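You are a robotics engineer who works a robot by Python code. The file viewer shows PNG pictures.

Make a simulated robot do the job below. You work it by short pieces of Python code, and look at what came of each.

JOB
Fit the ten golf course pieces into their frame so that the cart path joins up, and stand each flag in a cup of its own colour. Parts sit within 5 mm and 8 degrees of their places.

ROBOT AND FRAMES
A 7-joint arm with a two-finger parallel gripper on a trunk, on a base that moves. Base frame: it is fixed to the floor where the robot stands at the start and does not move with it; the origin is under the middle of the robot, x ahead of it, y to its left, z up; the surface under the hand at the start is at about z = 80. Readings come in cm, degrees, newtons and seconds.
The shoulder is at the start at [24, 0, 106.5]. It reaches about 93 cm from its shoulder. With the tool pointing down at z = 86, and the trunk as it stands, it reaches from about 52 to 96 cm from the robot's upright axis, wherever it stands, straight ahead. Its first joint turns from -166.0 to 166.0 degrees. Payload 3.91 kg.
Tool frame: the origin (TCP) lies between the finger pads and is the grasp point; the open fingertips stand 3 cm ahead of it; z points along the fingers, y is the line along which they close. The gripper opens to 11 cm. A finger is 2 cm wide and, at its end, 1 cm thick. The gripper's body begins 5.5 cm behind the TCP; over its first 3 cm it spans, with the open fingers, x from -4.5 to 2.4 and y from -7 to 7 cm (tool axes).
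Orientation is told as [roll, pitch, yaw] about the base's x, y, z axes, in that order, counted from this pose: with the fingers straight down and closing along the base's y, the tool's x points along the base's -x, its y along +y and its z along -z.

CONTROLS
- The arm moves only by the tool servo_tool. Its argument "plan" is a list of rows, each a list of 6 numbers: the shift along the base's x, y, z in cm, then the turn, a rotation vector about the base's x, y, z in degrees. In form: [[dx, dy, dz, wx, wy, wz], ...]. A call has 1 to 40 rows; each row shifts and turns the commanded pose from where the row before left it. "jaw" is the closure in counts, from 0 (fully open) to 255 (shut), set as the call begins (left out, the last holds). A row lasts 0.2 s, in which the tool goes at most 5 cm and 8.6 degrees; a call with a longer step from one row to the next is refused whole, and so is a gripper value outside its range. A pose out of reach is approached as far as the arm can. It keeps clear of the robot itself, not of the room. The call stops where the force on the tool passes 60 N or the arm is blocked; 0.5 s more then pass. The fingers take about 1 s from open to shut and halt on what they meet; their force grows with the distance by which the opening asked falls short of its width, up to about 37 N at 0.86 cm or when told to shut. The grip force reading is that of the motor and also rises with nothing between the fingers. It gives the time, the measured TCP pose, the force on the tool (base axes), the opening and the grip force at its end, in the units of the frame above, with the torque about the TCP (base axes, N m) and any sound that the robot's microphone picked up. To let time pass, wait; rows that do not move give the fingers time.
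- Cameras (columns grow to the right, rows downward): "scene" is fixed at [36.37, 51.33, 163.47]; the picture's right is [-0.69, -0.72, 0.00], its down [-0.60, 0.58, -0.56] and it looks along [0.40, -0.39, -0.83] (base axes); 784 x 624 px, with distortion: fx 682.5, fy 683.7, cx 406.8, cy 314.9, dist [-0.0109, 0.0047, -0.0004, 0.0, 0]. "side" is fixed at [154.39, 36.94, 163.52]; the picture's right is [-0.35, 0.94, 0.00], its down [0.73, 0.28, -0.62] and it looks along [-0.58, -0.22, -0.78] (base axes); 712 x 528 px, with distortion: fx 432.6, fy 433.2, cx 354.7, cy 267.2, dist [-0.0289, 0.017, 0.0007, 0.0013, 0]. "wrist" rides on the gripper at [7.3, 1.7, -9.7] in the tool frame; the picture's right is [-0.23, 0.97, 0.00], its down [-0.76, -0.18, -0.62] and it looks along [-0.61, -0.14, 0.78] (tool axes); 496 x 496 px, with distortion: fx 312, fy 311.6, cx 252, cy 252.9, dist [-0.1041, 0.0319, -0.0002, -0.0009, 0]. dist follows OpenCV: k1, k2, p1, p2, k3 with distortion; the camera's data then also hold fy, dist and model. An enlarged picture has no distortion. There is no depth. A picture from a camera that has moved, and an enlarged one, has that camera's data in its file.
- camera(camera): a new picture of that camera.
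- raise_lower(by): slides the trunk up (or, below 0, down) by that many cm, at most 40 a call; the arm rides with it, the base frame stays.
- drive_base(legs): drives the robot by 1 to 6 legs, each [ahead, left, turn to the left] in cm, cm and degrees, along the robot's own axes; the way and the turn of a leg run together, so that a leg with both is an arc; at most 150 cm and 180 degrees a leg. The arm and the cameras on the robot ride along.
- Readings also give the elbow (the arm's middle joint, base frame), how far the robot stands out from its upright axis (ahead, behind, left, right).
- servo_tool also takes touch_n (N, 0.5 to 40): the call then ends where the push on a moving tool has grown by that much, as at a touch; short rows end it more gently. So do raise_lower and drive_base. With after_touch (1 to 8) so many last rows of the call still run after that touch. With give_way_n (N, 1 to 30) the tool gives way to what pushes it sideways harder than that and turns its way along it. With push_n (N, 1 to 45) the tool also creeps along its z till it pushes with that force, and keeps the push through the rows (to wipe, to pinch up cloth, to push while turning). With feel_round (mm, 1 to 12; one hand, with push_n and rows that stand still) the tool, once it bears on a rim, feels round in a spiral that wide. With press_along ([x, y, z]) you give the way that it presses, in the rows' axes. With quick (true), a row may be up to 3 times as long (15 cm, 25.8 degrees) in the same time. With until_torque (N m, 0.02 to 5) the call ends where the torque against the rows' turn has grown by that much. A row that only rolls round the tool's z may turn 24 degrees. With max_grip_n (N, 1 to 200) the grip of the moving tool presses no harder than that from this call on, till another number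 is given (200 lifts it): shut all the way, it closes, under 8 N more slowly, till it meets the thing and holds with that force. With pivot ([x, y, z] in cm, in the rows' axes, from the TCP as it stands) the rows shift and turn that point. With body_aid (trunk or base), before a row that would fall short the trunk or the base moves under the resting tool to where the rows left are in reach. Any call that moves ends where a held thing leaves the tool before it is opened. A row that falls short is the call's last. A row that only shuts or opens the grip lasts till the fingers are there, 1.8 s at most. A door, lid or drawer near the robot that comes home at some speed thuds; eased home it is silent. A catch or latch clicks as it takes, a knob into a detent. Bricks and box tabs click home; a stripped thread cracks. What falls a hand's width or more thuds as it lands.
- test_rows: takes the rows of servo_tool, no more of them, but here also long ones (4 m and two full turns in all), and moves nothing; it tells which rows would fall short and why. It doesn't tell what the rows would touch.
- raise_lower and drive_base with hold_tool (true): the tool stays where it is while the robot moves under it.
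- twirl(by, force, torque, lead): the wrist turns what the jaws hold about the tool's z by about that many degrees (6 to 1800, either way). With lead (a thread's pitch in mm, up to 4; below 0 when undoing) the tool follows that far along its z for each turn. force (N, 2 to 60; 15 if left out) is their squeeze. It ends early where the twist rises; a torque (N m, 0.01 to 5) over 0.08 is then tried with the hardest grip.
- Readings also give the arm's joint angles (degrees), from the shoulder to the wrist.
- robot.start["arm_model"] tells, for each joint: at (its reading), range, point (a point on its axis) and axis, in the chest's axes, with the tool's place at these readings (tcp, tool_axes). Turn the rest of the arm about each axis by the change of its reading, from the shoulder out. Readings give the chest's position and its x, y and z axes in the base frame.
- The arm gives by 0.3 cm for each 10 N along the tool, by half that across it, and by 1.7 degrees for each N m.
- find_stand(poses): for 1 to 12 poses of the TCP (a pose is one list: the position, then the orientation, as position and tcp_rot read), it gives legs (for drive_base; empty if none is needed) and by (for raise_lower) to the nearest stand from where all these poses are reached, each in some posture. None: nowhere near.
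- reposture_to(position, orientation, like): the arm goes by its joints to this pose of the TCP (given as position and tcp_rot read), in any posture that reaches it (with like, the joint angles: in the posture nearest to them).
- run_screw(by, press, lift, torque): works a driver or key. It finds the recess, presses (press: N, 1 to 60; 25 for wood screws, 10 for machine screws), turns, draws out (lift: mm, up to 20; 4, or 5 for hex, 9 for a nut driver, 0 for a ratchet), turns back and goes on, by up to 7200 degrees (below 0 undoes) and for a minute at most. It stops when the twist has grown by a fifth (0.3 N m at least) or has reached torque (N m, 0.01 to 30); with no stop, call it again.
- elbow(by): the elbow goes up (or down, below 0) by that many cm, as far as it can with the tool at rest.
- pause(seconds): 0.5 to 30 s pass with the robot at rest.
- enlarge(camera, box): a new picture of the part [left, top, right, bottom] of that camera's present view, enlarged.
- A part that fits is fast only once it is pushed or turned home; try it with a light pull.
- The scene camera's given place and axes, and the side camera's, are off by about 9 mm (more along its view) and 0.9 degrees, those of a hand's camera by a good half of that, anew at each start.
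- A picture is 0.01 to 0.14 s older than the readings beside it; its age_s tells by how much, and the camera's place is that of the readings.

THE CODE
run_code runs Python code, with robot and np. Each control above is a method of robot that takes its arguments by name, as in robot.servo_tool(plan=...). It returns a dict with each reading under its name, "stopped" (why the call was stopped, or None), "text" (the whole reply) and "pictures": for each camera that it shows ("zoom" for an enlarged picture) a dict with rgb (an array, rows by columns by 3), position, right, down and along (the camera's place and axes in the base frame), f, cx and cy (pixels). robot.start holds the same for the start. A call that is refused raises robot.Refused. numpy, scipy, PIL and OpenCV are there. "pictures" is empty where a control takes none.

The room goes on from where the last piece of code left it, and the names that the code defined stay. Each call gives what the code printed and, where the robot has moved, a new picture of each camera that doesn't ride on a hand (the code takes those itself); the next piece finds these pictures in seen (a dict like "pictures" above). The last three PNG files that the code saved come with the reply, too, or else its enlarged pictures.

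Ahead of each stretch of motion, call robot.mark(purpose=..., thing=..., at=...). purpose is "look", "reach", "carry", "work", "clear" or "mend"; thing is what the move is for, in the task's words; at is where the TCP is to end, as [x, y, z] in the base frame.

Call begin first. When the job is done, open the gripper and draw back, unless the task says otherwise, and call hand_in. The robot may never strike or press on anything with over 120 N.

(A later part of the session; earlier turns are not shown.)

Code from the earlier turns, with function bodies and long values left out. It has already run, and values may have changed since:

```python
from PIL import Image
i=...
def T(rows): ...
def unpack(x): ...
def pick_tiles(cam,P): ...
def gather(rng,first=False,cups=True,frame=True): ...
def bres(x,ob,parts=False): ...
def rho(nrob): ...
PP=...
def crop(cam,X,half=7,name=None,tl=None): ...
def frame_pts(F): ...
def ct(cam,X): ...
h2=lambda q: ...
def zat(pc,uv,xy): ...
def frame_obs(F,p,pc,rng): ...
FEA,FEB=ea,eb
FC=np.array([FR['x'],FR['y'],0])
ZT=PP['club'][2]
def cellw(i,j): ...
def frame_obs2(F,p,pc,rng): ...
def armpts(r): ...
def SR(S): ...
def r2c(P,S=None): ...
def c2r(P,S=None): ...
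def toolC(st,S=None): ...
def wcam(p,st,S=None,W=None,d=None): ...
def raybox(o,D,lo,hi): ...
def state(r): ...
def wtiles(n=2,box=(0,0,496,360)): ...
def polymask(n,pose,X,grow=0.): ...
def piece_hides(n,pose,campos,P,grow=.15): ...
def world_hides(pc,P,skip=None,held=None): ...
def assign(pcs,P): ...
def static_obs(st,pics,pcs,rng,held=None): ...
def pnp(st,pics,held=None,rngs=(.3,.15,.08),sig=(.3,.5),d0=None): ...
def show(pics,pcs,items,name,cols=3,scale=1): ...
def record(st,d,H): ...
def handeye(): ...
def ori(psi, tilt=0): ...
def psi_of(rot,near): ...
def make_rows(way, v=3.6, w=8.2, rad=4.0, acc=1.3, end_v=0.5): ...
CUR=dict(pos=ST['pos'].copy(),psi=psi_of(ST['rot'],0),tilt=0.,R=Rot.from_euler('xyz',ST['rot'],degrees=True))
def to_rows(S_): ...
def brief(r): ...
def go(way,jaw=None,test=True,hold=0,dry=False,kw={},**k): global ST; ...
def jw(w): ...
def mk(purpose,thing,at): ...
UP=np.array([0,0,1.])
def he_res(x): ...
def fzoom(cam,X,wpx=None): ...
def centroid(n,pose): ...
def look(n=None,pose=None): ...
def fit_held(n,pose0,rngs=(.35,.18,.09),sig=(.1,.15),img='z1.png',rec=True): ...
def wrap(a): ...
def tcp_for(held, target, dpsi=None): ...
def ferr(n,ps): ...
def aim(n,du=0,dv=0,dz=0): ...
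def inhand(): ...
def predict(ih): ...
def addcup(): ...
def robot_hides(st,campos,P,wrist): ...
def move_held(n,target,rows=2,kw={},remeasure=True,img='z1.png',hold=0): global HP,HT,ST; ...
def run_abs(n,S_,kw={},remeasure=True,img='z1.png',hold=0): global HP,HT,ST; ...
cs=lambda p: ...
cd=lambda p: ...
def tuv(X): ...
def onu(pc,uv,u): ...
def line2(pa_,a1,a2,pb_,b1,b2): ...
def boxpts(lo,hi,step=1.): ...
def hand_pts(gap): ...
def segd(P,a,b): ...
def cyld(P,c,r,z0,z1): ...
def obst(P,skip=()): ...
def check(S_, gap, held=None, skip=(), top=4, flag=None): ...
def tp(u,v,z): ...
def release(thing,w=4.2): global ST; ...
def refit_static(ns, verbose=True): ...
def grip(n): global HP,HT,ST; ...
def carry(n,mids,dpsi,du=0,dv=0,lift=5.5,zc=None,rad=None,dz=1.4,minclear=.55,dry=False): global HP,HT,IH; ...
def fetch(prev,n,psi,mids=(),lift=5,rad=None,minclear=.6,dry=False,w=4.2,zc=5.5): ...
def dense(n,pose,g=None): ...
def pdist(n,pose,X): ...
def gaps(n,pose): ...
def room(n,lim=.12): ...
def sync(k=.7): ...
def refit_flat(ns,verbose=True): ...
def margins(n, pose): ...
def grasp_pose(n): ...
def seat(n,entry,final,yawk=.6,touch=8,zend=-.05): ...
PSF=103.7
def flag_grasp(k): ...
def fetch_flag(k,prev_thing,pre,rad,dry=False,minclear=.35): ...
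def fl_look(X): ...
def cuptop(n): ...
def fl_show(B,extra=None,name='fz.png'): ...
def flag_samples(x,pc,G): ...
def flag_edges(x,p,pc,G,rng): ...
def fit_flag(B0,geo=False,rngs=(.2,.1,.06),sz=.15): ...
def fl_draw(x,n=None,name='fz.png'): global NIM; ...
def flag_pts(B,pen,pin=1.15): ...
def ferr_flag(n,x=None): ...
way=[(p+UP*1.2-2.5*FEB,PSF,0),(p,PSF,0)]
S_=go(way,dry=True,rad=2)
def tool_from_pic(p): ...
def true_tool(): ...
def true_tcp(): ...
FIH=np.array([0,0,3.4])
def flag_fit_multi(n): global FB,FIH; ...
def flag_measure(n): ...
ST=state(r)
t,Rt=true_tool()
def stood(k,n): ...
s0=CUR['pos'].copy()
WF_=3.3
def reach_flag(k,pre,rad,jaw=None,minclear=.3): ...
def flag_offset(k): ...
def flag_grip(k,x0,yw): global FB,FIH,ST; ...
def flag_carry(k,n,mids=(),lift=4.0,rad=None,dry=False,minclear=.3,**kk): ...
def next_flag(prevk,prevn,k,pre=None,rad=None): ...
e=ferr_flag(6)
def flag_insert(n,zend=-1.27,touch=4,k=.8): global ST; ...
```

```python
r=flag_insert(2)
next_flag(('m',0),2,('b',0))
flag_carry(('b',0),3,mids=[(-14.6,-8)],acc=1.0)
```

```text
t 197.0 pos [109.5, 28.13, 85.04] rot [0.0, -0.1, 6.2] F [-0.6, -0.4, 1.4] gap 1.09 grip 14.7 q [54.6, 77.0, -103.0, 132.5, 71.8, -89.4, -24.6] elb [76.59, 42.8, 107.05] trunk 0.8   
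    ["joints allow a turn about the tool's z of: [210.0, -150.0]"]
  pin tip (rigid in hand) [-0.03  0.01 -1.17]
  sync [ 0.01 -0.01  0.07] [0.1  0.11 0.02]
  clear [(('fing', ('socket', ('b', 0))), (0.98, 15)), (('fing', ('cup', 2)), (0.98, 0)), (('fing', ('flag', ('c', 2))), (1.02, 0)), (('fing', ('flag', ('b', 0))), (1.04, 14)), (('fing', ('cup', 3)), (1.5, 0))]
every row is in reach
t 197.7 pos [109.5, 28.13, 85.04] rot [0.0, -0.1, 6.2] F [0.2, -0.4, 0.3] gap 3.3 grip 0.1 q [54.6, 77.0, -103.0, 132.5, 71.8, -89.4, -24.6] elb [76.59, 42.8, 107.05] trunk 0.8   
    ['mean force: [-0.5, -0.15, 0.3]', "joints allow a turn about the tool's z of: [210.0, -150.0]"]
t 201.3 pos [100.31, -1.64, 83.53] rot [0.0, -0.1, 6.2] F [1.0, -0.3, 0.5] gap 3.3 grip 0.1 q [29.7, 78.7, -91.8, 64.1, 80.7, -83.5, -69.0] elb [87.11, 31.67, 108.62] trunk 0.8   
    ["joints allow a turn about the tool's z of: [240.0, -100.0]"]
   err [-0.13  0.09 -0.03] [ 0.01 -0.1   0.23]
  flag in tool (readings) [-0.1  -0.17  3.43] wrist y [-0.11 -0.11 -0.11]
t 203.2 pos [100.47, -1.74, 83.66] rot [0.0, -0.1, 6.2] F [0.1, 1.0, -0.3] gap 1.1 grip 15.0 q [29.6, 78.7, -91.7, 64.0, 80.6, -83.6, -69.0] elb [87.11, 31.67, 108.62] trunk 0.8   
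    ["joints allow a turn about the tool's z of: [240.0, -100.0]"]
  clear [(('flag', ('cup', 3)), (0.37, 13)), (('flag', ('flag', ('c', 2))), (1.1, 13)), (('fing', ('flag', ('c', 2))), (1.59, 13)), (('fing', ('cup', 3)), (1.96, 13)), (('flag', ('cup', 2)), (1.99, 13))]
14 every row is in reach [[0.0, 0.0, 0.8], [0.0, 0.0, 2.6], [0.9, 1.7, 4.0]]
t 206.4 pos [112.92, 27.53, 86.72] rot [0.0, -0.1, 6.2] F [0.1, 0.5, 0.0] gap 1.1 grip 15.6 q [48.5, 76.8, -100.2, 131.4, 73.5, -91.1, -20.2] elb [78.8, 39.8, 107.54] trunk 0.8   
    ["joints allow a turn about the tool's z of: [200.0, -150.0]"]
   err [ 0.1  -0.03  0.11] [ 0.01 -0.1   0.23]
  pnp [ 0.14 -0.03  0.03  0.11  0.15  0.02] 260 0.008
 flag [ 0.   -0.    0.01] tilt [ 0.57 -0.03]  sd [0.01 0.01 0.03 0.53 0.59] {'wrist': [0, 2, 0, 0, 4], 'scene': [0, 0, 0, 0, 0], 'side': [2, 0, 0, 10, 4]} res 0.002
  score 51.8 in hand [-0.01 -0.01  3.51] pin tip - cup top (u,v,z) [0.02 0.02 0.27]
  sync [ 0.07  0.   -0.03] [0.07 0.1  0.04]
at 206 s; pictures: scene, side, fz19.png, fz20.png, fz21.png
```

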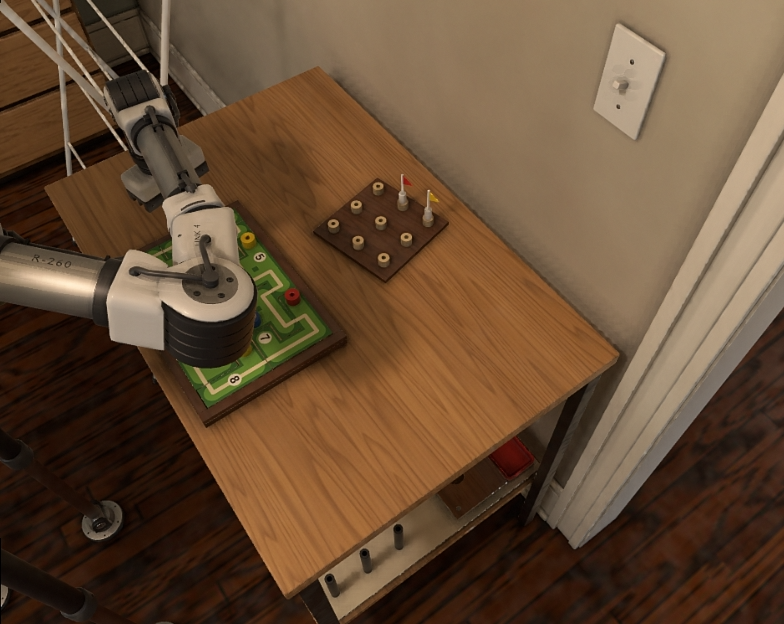

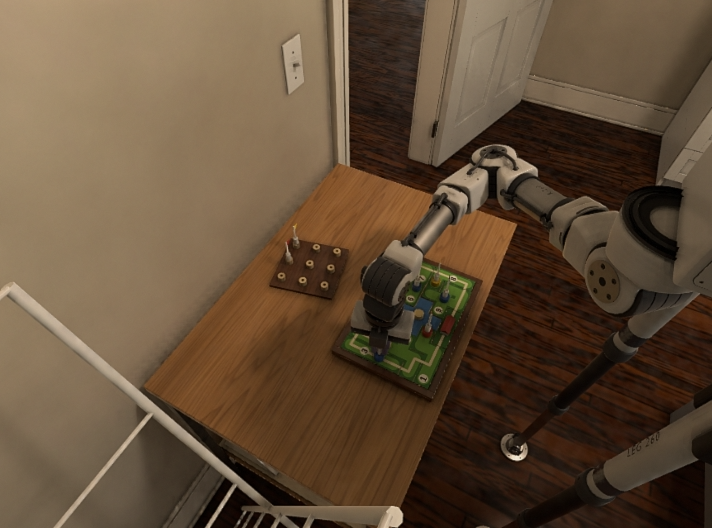

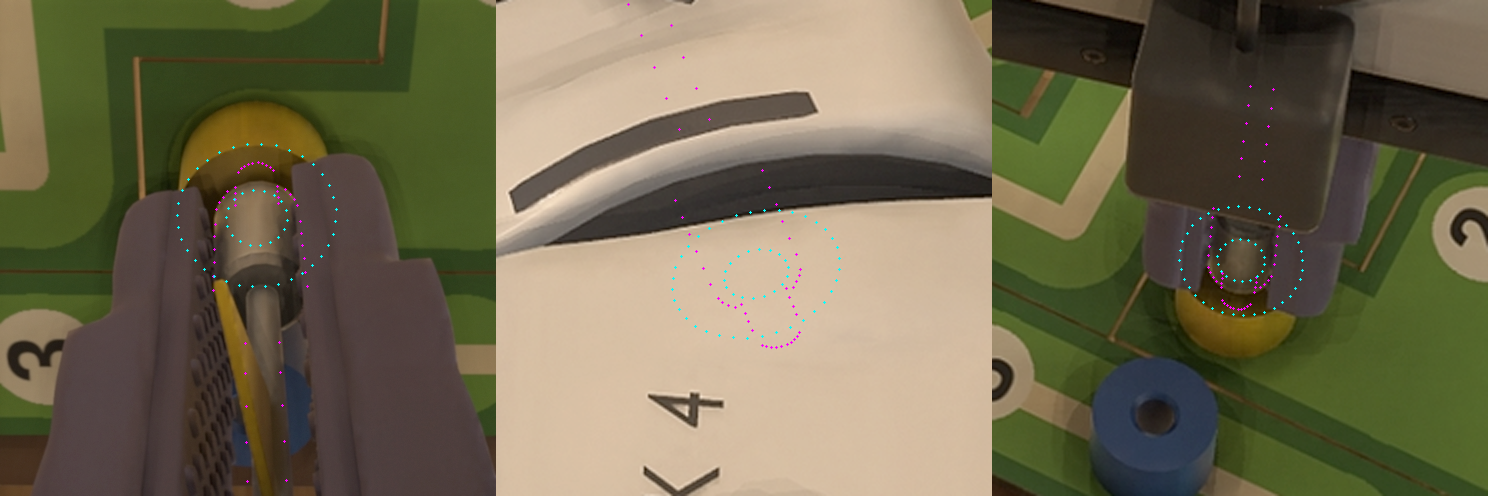

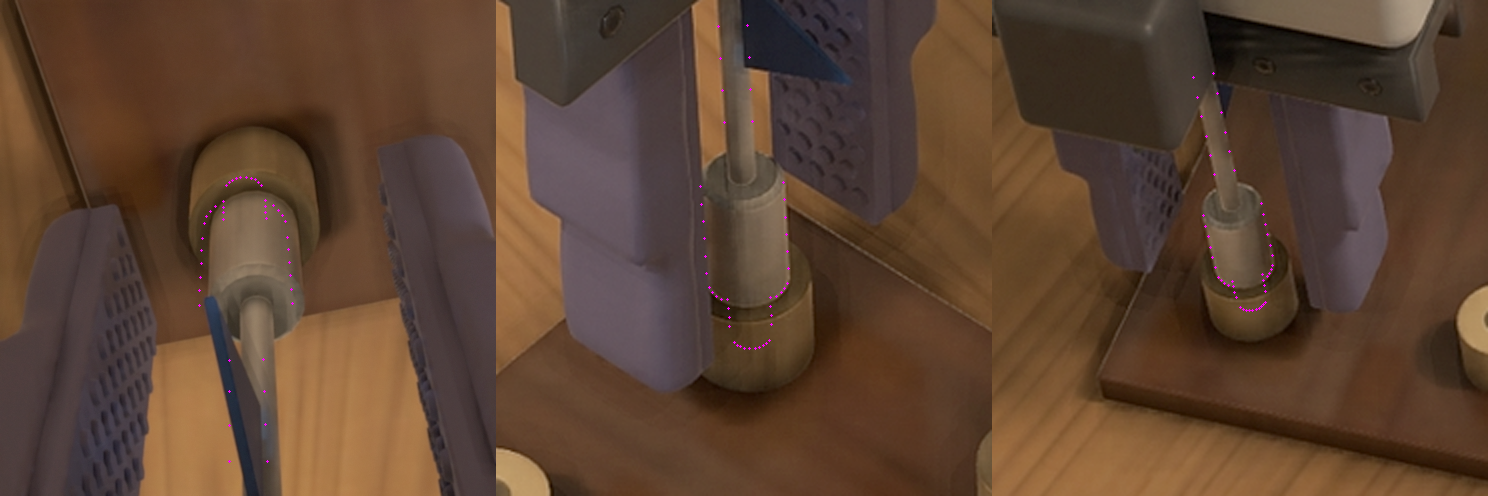

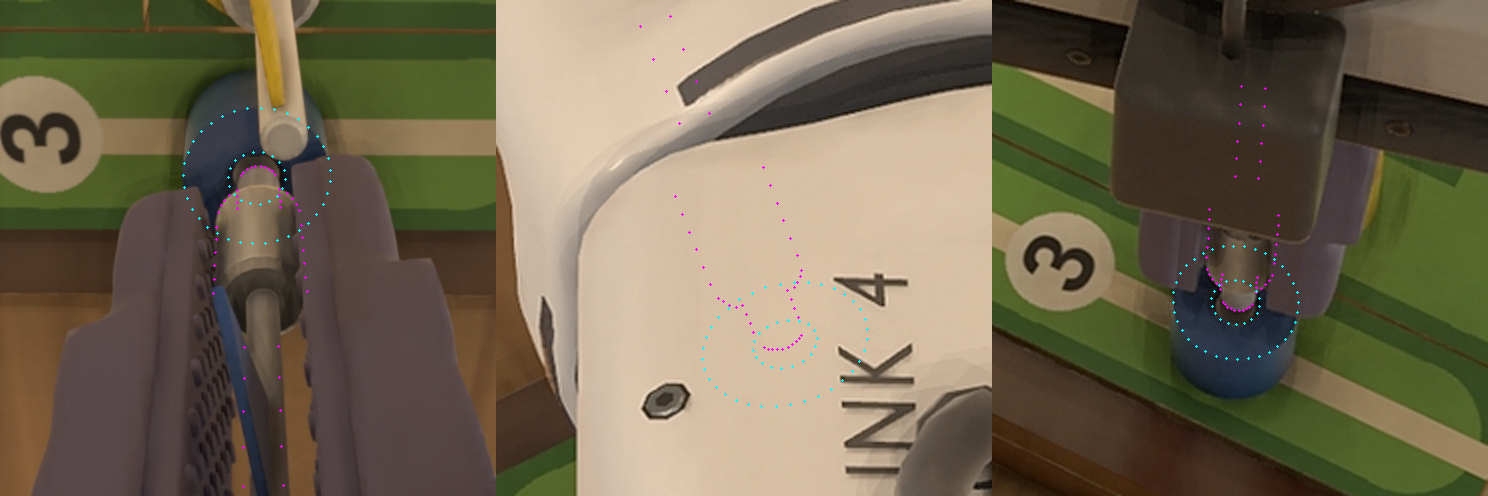

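```python
r=flag_insert(3)
next_flag(('b',0),3,('b',1))
flag_carry(('b',1),7,mids=[(1.6,-26)],acc=1.0)
```

```text
t 208.6 pos [112.89, 27.5, 85.15] rot [0.0, -0.1, 6.2] F [0.0, -1.7, 0.1] gap 1.1 grip 14.8 q [48.6, 75.9, -102.1, 130.5, 71.5, -90.1, -20.7] elb [78.66, 39.94, 106.62] trunk 0.6 STOP stopped in row 7: the force on the tool changed by as much as was asked; the commanded pose now lies on the row's line, as far along as the tool got 
    ["joints allow a turn about the tool's z of: [200.0, -150.0]", "stopped in row 7: the force on the tool changed by as much as was asked; the commanded pose now lies on the row's line, as far along as the tool got"]
  pin tip (rigid in hand) [ 0.03 -0.06 -1.19]
  sync [-0.01 -0.05  0.06] [0.15 0.1  0.05]
  clear [(('fing', ('cup', 3)), (0.94, 0)), (('fing', ('socket', ('b', 1))), (0.98, 16)), (('fing', ('flag', ('c', 3))), (0.99, 0)), (('fing', ('flag', ('b', 1))), (1.04, 15)), (('fing', ('cup', 2)), (1.5, 0))]
every row is in reach
t 209.4 pos [112.89, 27.5, 85.14] rot [0.0, -0.1, 6.2] F [-0.7, 0.2, 0.7] gap 3.28 grip 0.0 q [48.6, 75.9, -102.1, 130.5, 71.5, -90.1, -20.7] elb [78.66, 39.94, 106.62] trunk 0.6   
    ['mean force: [0.07, 0.23, 0.29]', "joints allow a turn about the tool's z of: [200.0, -150.0]"]
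t 213.3 pos [94.96, -2.36, 83.62] rot [0.0, -0.1, 6.2] F [0.3, 0.3, -0.2] gap 3.28 grip 0.0 q [31.9, 77.7, -88.7, 59.3, 78.9, -84.8, -76.3] elb [86.31, 32.24, 107.68] trunk 1.2   
    ["joints allow a turn about the tool's z of: [250.0, -90.0]"]
   err [-0.01 -0.04  0.06] [ 0.01 -0.1   0.23]
  flag in tool (readings) [ 0.   -0.04  3.48] wrist y [0. 0. 0.]
t 215.2 pos [94.94, -2.36, 83.61] rot [0.0, -0.1, 6.2] F [-0.8, 0.6, -0.3] gap 1.11 grip 14.9 q [31.9, 77.7, -88.7, 59.3, 78.8, -84.8, -76.3] elb [86.31, 32.24, 107.68] trunk 1.2   
    ['mean force: [-0.03, -0.06, 0.09]', "joints allow a turn about the tool's z of: [250.0, -90.0]"]
  clear [(('flag', ('cup', 7)), (0.39, 12)), (('fing', ('cup', 7)), (2.01, 12)), (('flag', ('flag', ('b', 2))), (2.98, 0)), (('flag', ('socket', ('f', 1))), (3.06, 5)), (('flag', ('socket', ('m', 1))), (3.06, 3))]
13 every row is in reach [[0.0, 0.0, 0.7], [0.0, 0.0, 2.3], [-0.1, 1.5, 4.0]]
t 218.1 pos [91.58, 23.47, 86.69] rot [0.0, -0.1, 6.2] F [0.5, -0.4, -1.1] gap 1.11 grip 15.1 q [74.2, 78.8, -97.1, 120.5, 76.8, -89.6, -57.0] elb [71.68, 53.76, 107.94] trunk 1.2   
    ["joints allow a turn about the tool's z of: [240.0, -110.0]"]
   err [-0.16  0.01  0.03] [ 0.01 -0.1   0.23]
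  pnp [ 0.04  0.02 -0.01  0.11 -0.17  0.01] 188 0.007
 flag [-0.  0.  0.] tilt [0.32 0.05]  sd [0.01 0.01 0.01 0.33 0.49] {'wrist': [1, 1, 0, 10, 6], 'scene': [3, 4, 2, 8, 4], 'side': [6, 0, 0, 10, 3]} res 0.006
  score 82.4 in hand [ 0.   -0.02  3.41] pin tip - cup top (u,v,z) [ 0.17 -0.06  0.38]
  sync [-0.19 -0.05 -0.08] [ 0.07 -0.17  0.15]
at 218 s; pictures: scene, side, fz22.png, fz23.png, fz24.png
```

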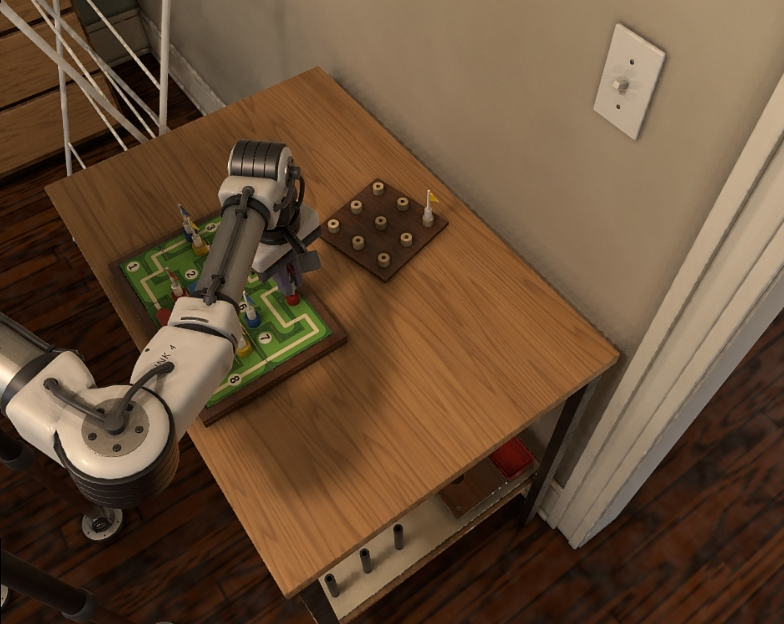

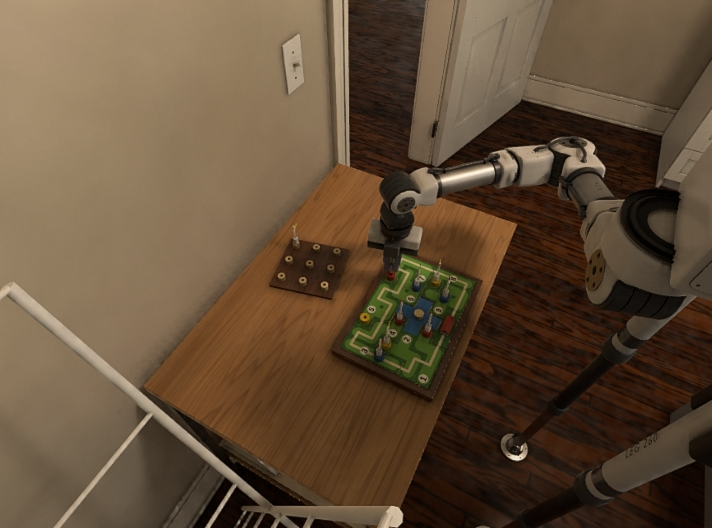

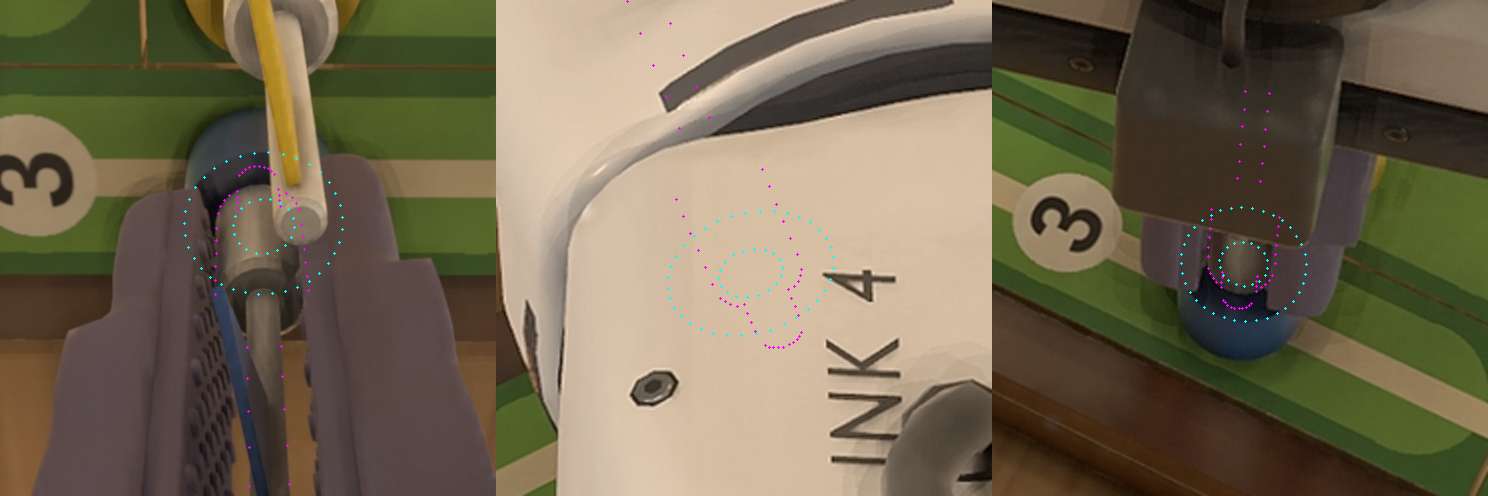

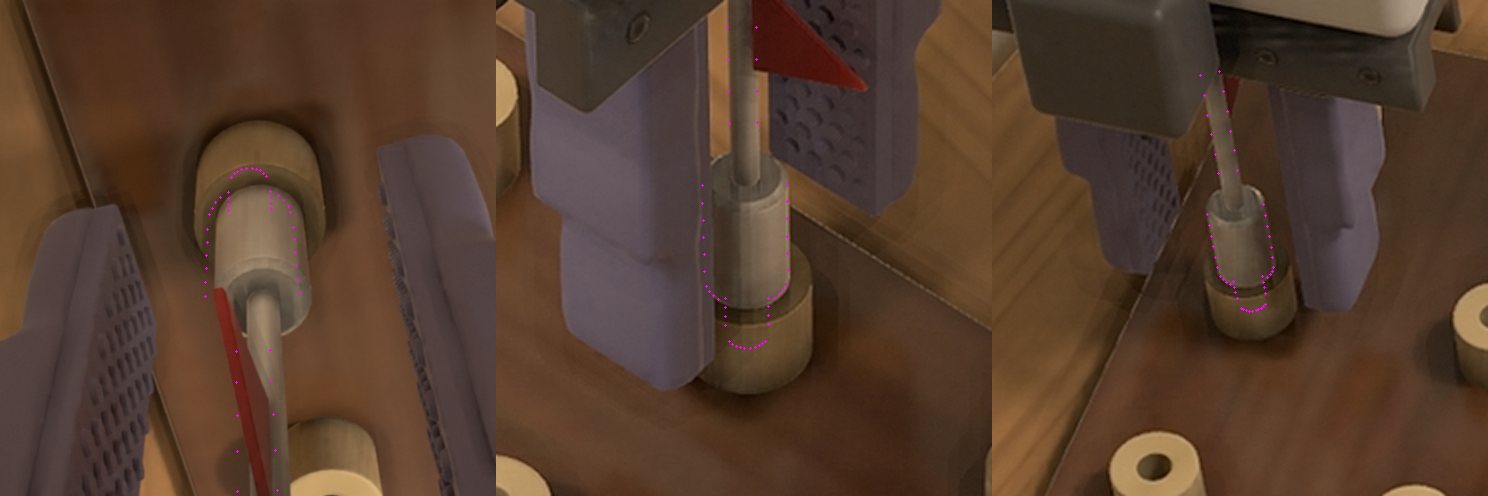

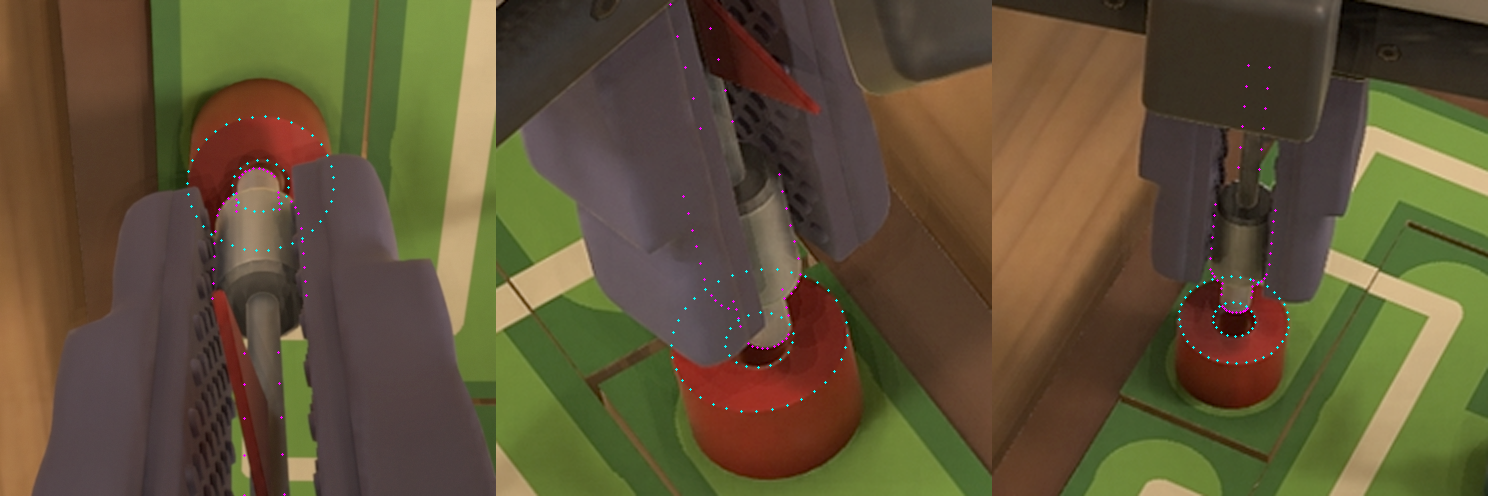

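```python
r=flag_insert(7)
next_flag(('b',1),7,('b',2))
flag_carry(('b',2),5,acc=1.0)
```

```text
t 219.8 pos [91.87, 23.59, 85.0] rot [0.1, -0.1, 6.2] F [0.2, -0.3, 0.2] gap 1.11 grip 15.0 q [74.1, 77.6, -98.9, 120.1, 74.9, -88.7, -56.9] elb [71.51, 53.69, 107.32] trunk 1.2   
    ["joints allow a turn about the tool's z of: [240.0, -110.0]"]
  pin tip (rigid in hand) [-0.06  0.05 -1.16]
  sync [0.05 0.04 0.08] [ 0.06 -0.07  0.06]
  clear [(('fing', ('cup', 7)), (0.86, 0)), (('fing', ('socket', ('b', 2))), (0.98, 14)), (('fing', ('flag', ('c', 7))), (1.0, 0)), (('fing', ('flag', ('b', 2))), (1.04, 13)), (('fing', ('socket', ('m', 2))), (2.01, 14))]
every row is in reach
t 220.8 pos [91.88, 23.58, 85.0] rot [0.0, -0.1, 6.2] F [0.0, -0.7, 0.2] gap 3.3 grip 0.1 q [74.1, 77.6, -98.9, 120.1, 74.9, -88.7, -56.9] elb [71.51, 53.69, 107.32] trunk 1.2   
    ['mean force: [0.0, 0.14, 0.36]', "joints allow a turn about the tool's z of: [240.0, -110.0]"]
t 224.2 pos [89.31, -3.04, 83.52] rot [0.0, 0.1, 5.6] F [0.0, -0.6, 0.4] gap 3.3 grip 0.0 q [32.6, 78.1, -88.1, 51.6, 79.5, -84.0, -84.2] elb [85.42, 32.81, 108.37] trunk 1.2   
    ["joints allow a turn about the tool's z of: [260.0, -80.0]"]
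   err [-0.19 -0.15 -0.04] [-0.01  0.1  -0.37]
  flag in tool (readings) [-0.19  0.14  3.4 ] wrist y [0.12 0.11 0.12]
t 225.4 pos [89.35, -2.84, 83.62] rot [-0.1, 0.1, 5.6] F [-0.1, 0.1, 0.2] gap 1.58 grip 0.0 q [33.0, 78.0, -88.2, 52.5, 79.3, -84.1, -83.8] elb [85.24, 32.85, 108.12] trunk 1.2   
    ["joints allow a turn about the tool's z of: [260.0, -80.0]"]
t 226.4 pos [89.37, -2.84, 83.62] rot [-0.1, 0.1, 5.6] F [-0.2, -0.6, 0.1] gap 1.08 grip 13.5 q [33.0, 78.0, -88.1, 52.5, 79.3, -84.1, -83.8] elb [85.24, 32.85, 108.12] trunk 1.2   
    ['mean force: [0.2, -0.02, 0.0]', "joints allow a turn about the tool's z of: [260.0, -80.0]"]
  clear [(('flag', ('cup', 5)), (0.36, 13)), (('fing', ('cup', 5)), (1.94, 13)), (('fing', ('socket', ('m', 2))), (3.02, 0)), (('flag', ('socket', ('m', 1))), (3.04, 4)), (('flag', ('socket', ('f', 0))), (3.08, 7))]
14 every row is in reach [[0.0, 0.0, 0.7], [0.0, 0.0, 2.3], [0.8, 1.2, 4.0]]
t 229.6 pos [105.06, 21.88, 86.61] rot [-0.1, 0.1, 5.6] F [-0.6, 0.0, -0.1] gap 1.08 grip 13.4 q [56.0, 77.1, -96.9, 122.5, 75.3, -91.2, -36.4] elb [75.87, 43.4, 107.21] trunk 1.2   
    ["joints allow a turn about the tool's z of: [210.0, -130.0]"]
   err [-0.09  0.19  0.03] [-0.11  0.09 -0.37]
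  pnp [ 0.09 -0.06  0.02  0.09  0.05 -0.07] 185 0.01
 flag [ 0. -0. -0.] tilt [-0.02  0.24]  sd [0.01 0.01 0.01 0.43 0.48] {'wrist': [2, 1, 0, 10, 5], 'scene': [0, 4, 0, 0, 3], 'side': [4, 0, 0, 10, 4]} res 0.007
  score 63.7 in hand [-0.1  -0.01  3.41] pin tip - cup top (u,v,z) [0.09 0.16 0.39]
  sync [0.03 0.17 0.01] [ 0.09  0.16 -0.36]
at 230 s; pictures: scene, side, fz25.png, fz26.png, fz27.png
```

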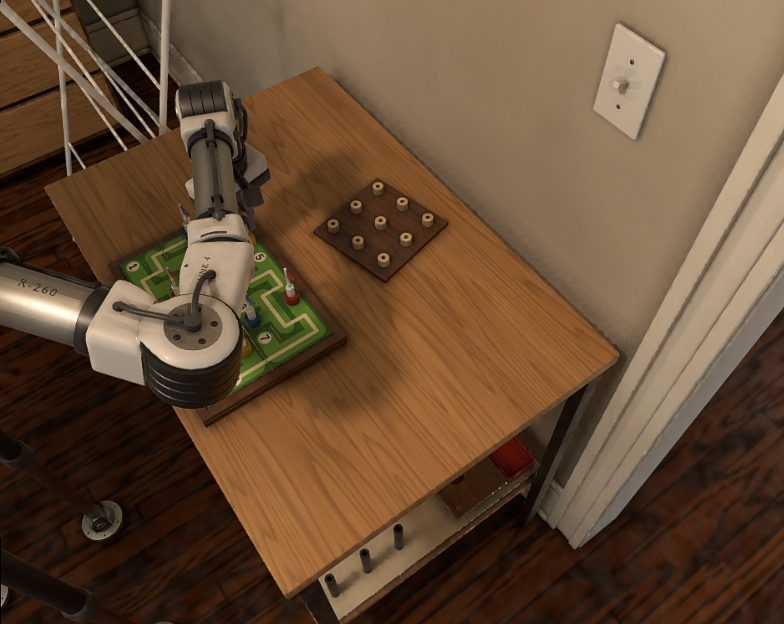

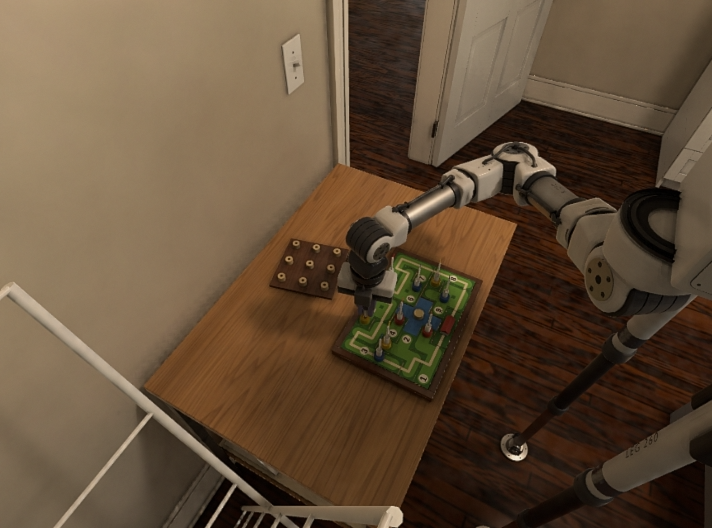

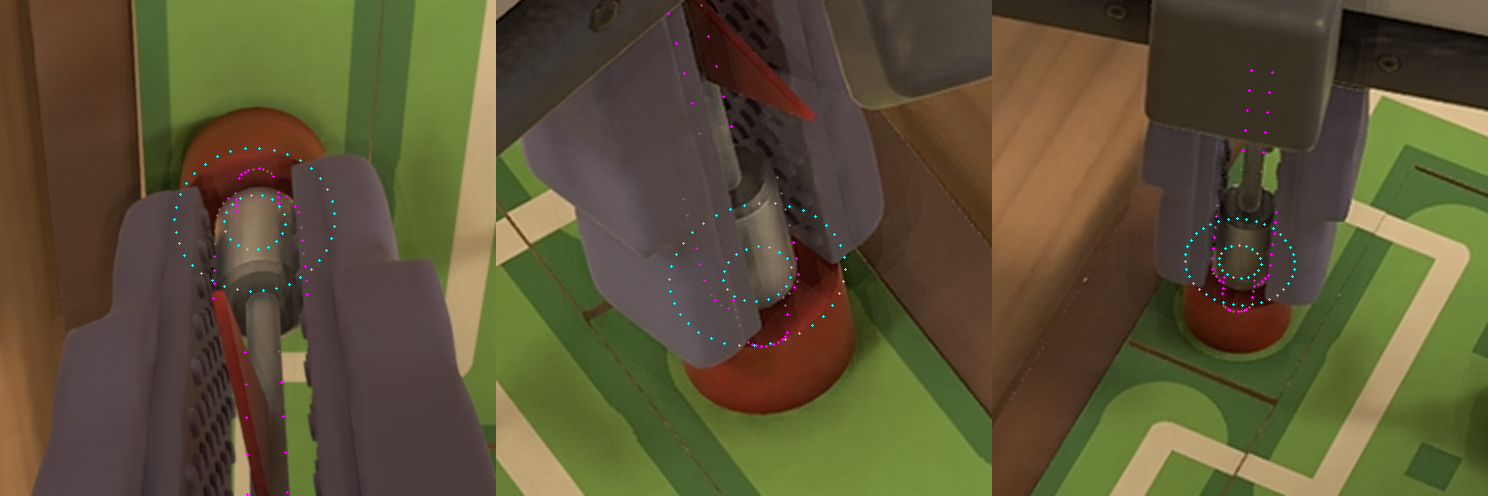

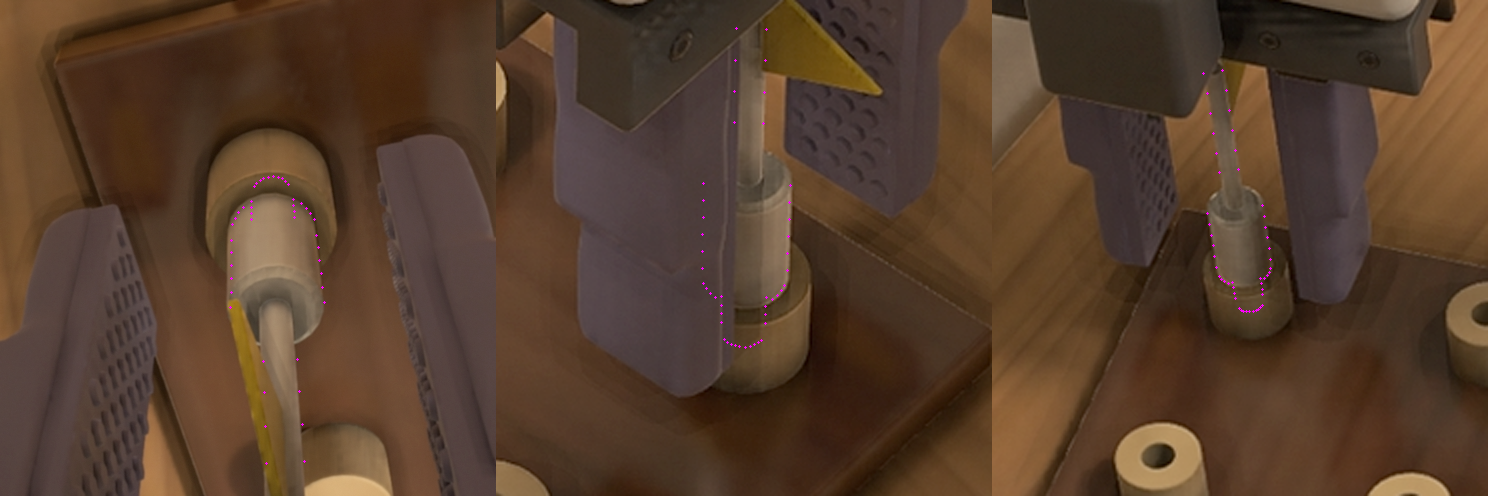

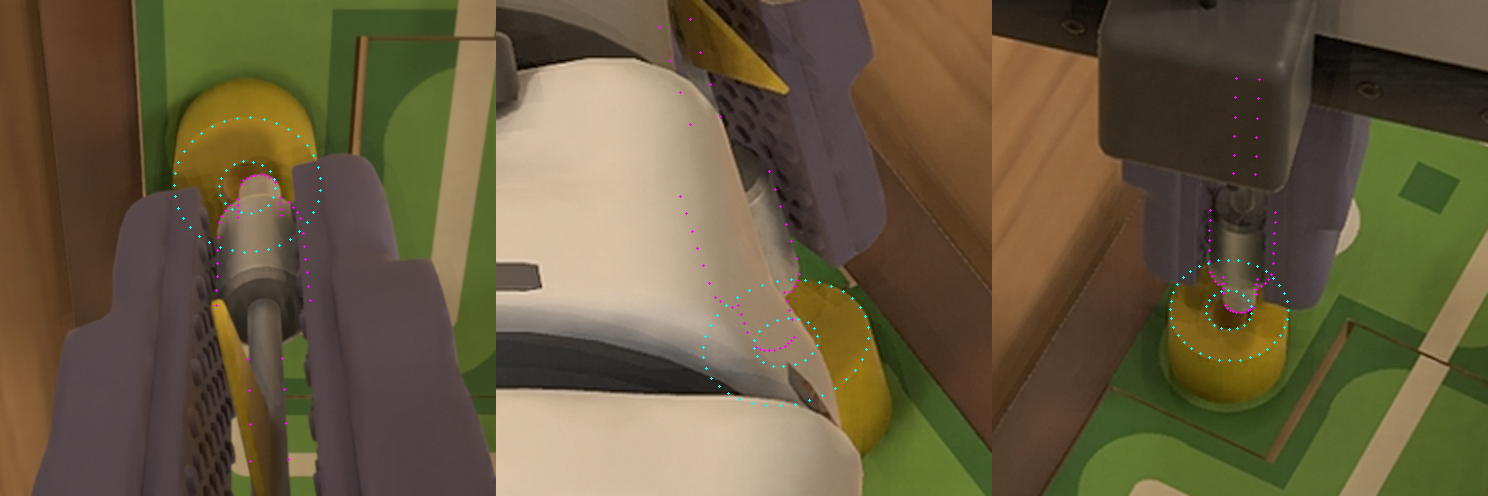

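```python
r=flag_insert(5)
stood(('b',2),5);s0=CUR['pos'].copy();end=tp(32,-2,101)
way=[(np.r_[s0[:2],96.],PSF,0),(end,PSF-15,0)]
S_=make_rows([(CUR['pos'],CUR['psi'],0)]+way,rad=2.5);assert check(S_,WF_)>.3
rows=to_rows(S_);t=T(rows)['text'];print(t);assert 'every row' in t
release('yellow flag',WF_)
mk('clear','yellow flag',end)
i=int(np.argmax(S_[:,2]>95.5))+1
r=robot.servo_tool(plan=rows[:i]);assert not r['stopped']
r=robot.servo_tool(plan=rows[i:],jaw=0);ST=state(r);brief(r)
CUR.update(pos=S_[-1,:3].copy(),psi=S_[-1,3],R=ori(S_[-1,3]))
print('free fits');PP[0][2]=ZT-.06;refit_static([1,2,3,4,5,6,7,8,9,0])
Ea=fzoom('scene',FC+UP*82,270);Eb=fzoom('side',FC+UP*82,210)
Image.fromarray(Ea['rgb']).save('end_a.png');Image.fromarray(Eb['rgb']).save('end_b.png')
```

```text
t 231.0 pos [105.25, 21.74, 86.06] rot [-0.1, 0.0, 5.6] F [0.7, -0.7, -0.1] gap 1.08 grip 13.3 q [55.6, 76.6, -97.3, 121.8, 74.7, -90.9, -36.7] elb [76.17, 43.24, 107.0] trunk 1.1 STOP stopped in row 5: the force on the tool changed by as much as was asked; the commanded pose now lies on the row's line, as far along as the tool got 
    ["joints allow a turn about the tool's z of: [220.0, -130.0]", "stopped in row 5: the force on the tool changed by as much as was asked; the commanded pose now lies on the row's line, as far along as the tool got"]
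  pin tip (rigid in hand) [-0.01 -0.05 -0.11]
  sync [ 0.01 -0.03  1.16] [-0.05 -0.02 -0.18]
Traceback (most recent call last):
  File "code78", line 1, in <module>
    r=flag_insert(5)
  File "code74", line 10, in flag_insert
    e=ferr_flag(n);assert e[2]<-1.05 and np.hypot(e[0],e[1])<.2
                          ^^^^^^^^^^^^^^^^^^^^^^^^^^^^^^^^^^^^^
AssertionError
at 231 s; pictures: scene, side, fz28.png
```

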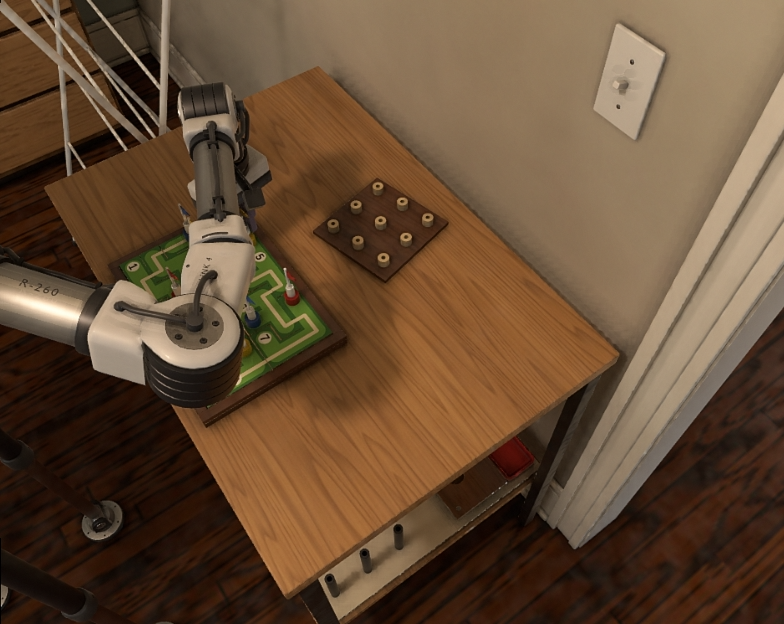

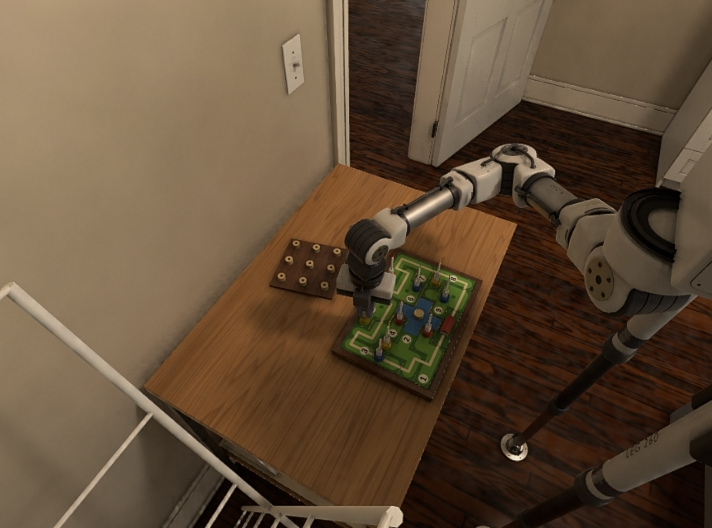

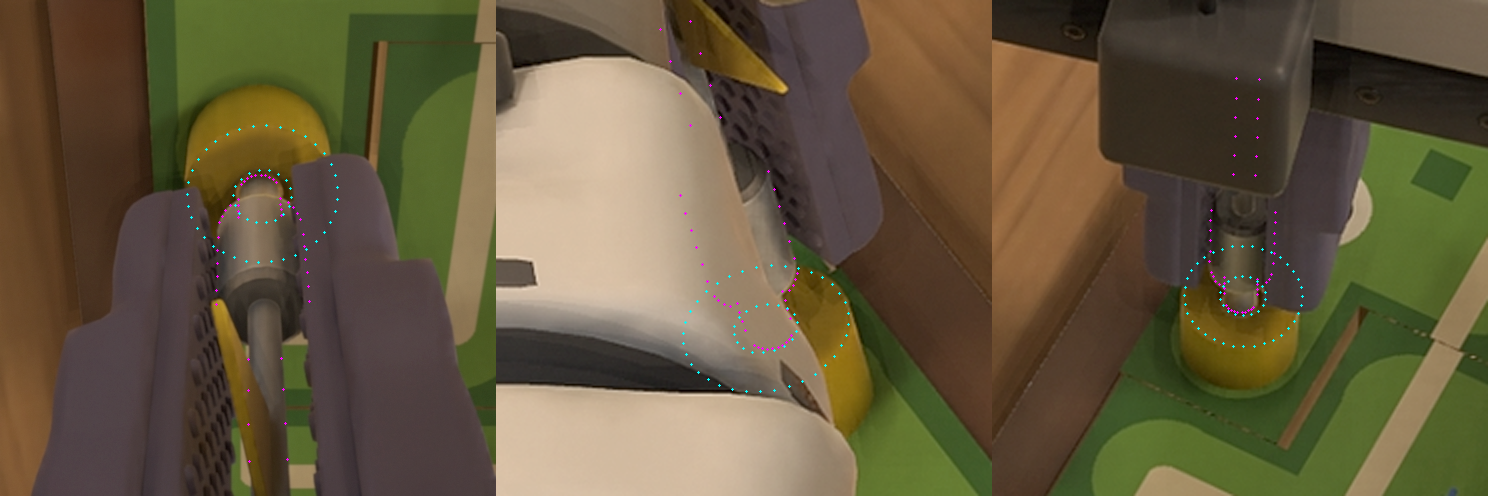

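```python
mk('mend','yellow flag (centre the pin and seat it in cup 5)',CUR['pos']-UP*1.1)
e=ferr_flag(5);lat=-(e[0]*FEA+e[1]*FEB)*1.2;s0=CUR['pos'].copy()
S_=np.array([np.r_[s0+lat+UP*(z-e[2]),CUR['psi'],0] for z in(e[2]+.02,-.25,-.5,-.8,-1.05,-1.25)])
r=robot.servo_tool(plan=to_rows(S_),touch_n=6);ST=state(r);brief(r);CUR.update(pos=S_[-1,:3].copy(),R=ori(CUR['psi']))
t,Rt=toolC(ST);fl_look(t+Rt@FIH+UP*.5);d,H,nr,e=pnp(ST,ST['wp'],sig=(.1,.15));ST['d']=d
t,Rt=true_tool();x=np.r_[t+Rt@FIH,0,0];ST['fx']=x;fl_draw(x,5);print('  pin tip (rigid in hand)',ferr_flag(5));sync(1. if r['stopped'] else .7)
```

```text
t 232.7 pos [105.48, 21.78, 84.97] rot [-0.1, 0.0, 5.6] F [0.1, -1.3, 1.1] gap 1.08 grip 13.1 q [55.7, 75.8, -98.6, 121.5, 73.4, -90.2, -36.8] elb [76.49, 43.16, 106.53] trunk 1.1   
    ["joints allow a turn about the tool's z of: [220.0, -140.0]"]
  pin tip (rigid in hand) [-0.   -0.01 -1.14]
  sync [ 0.   -0.02  0.11] [-0.08 -0.05 -0.1 ]
at 233 s; pictures: scene, side, fz29.png
```

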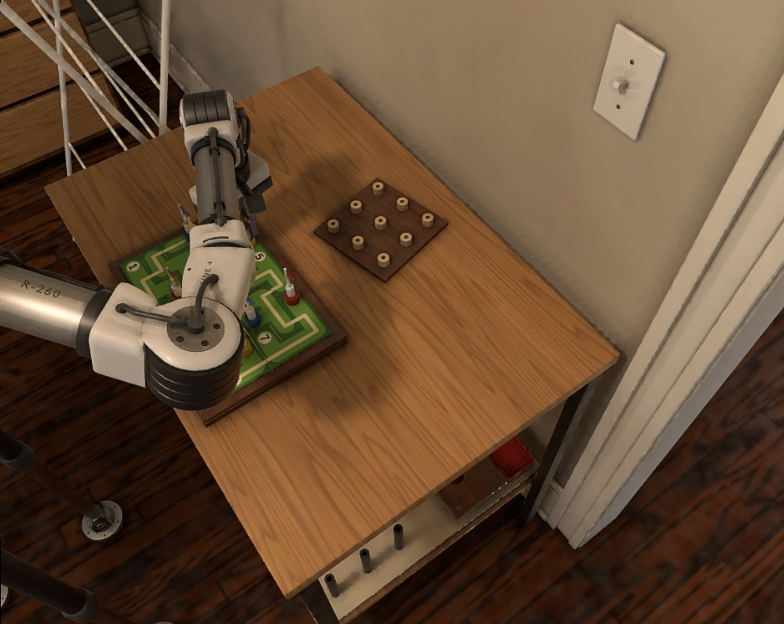

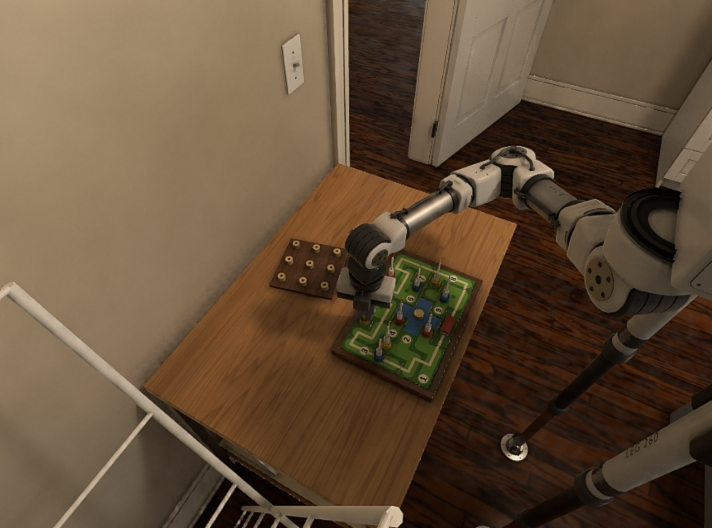

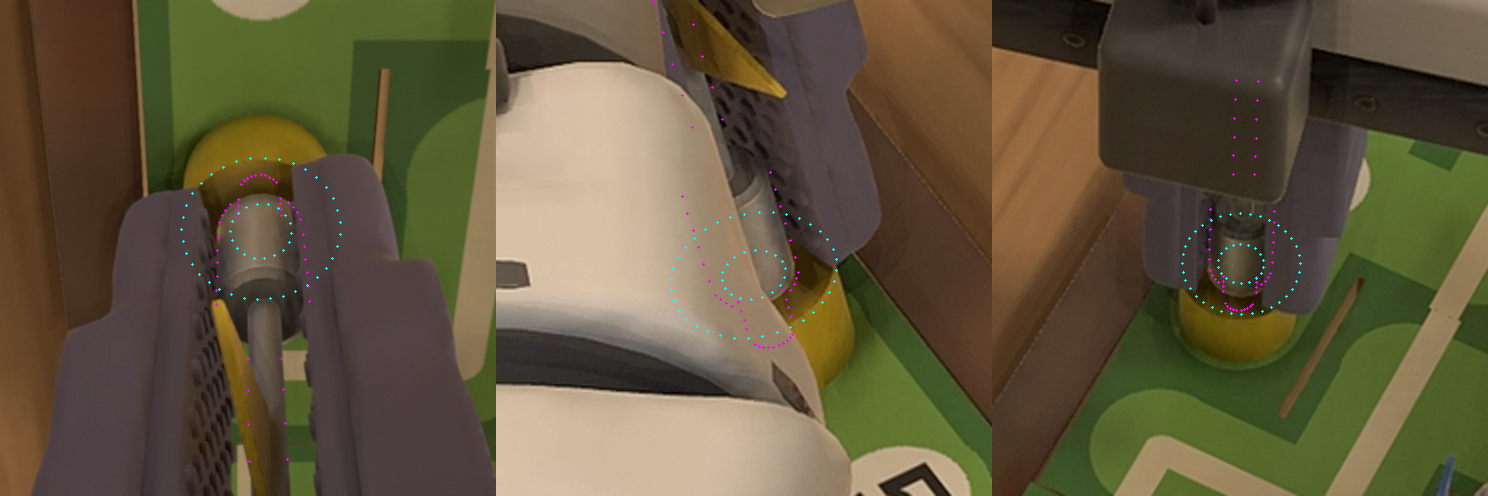

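```python
stood(('b',2),5);s0=CUR['pos'].copy();end=tp(32,-2,101)
way=[(np.r_[s0[:2],96.],PSF,0),(end,PSF-15,0)]
S_=make_rows([(CUR['pos'],CUR['psi'],0)]+way,rad=2.5);assert check(S_,WF_)>.3
rows=to_rows(S_);t=T(rows)['text'];print(t);assert 'every row' in t
release('yellow flag',WF_)
mk('clear','yellow flag',end)
i=int(np.argmax(S_[:,2]>95.5))+1
r=robot.servo_tool(plan=rows[:i]);assert not r['stopped']
r=robot.servo_tool(plan=rows[i:],jaw=0);ST=state(r);brief(r)
CUR.update(pos=S_[-1,:3].copy(),psi=S_[-1,3],R=ori(S_[-1,3]))
print('free fits');PP[0][2]=ZT-.06;refit_static([1,2,3,4,5,6,7,8,9,0])
Ea=fzoom('scene',FC+UP*82,270);Eb=fzoom('side',FC+UP*82,210)
Image.fromarray(Ea['rgb']).save('end_a.png');Image.fromarray(Eb['rgb']).save('end_b.png')
```

```text
clear [(('fing', ('cup', 5)), (0.9, 0)), (('fing', ('flag', ('c', 5))), (1.03, 0)), (('fing', ('flag', ('c', 2))), (2.87, 1)), (('body', ('flag', ('c', 5))), (2.89, 0))]
every row is in reach
t 233.2 pos [105.48, 21.78, 84.97] rot [-0.1, 0.1, 5.6] F [0.3, -0.1, -0.3] gap 3.3 grip 0.2 q [55.7, 75.8, -98.6, 121.5, 73.4, -90.2, -36.8] elb [76.29, 43.59, 106.59] trunk 1.1   
    ['mean force: [-0.04, -0.18, 0.01]', "joints allow a turn about the tool's z of: [220.0, -140.0]"]
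t 237.4 pos [67.65, 33.31, 101.0] rot [-0.1, -0.1, -8.6] F [-0.7, -0.5, 0.5] gap 10.96 grip 0.0 q [98.8, 87.0, -80.0, 108.0, 90.4, -100.3, -80.4] elb [70.32, 68.89, 115.14] trunk 1.1   
    ["joints allow a turn about the tool's z of: [250.0, -90.0]"]
free fits
  piece 1 [-0.07 -0.07 -0.    0.14] tilt [0.07 0.05] [69, 68] 0.004
  piece 2 [-0.05  0.02  0.02 -0.42] tilt [-0.14  0.14] [56, 53] 0.007
  piece 3 [-0.06 -0.03 -0.    0.2 ] tilt [-0.   -0.06] [52, 61] 0.002
  piece 4 [-0.08  0.04 -0.01  0.24] tilt [ 0.14 -0.15] [47, 57] 0.008
  piece 5 [-0.29  0.01  0.11  0.  ] tilt [-0.18  0.05] [5, 84] 0.009
  piece 6 [ 0.1  -0.13 -0.22  0.38] tilt [-0.01 -0.  ] [0, 60] 0.005
  piece 7 [ 0.   -0.06 -0.1   0.1 ] tilt [0.4  0.04] [0, 85] 0.008
  piece 8 [ 0.05 -0.03 -0.    0.37] tilt [ 0.11 -0.15] [29, 55] 0.008
  piece 9 [-0.04  0.08  0.15 -0.26] tilt [-0.1  -0.39] [0, 67] 0.003
  piece 0 [-0.14 -0.03 -0.08 -0.04] tilt [ 0.12 -0.11] [20, 37] 0.008
at 237 s; pictures: scene, side, end_a.png, end_b.png
```

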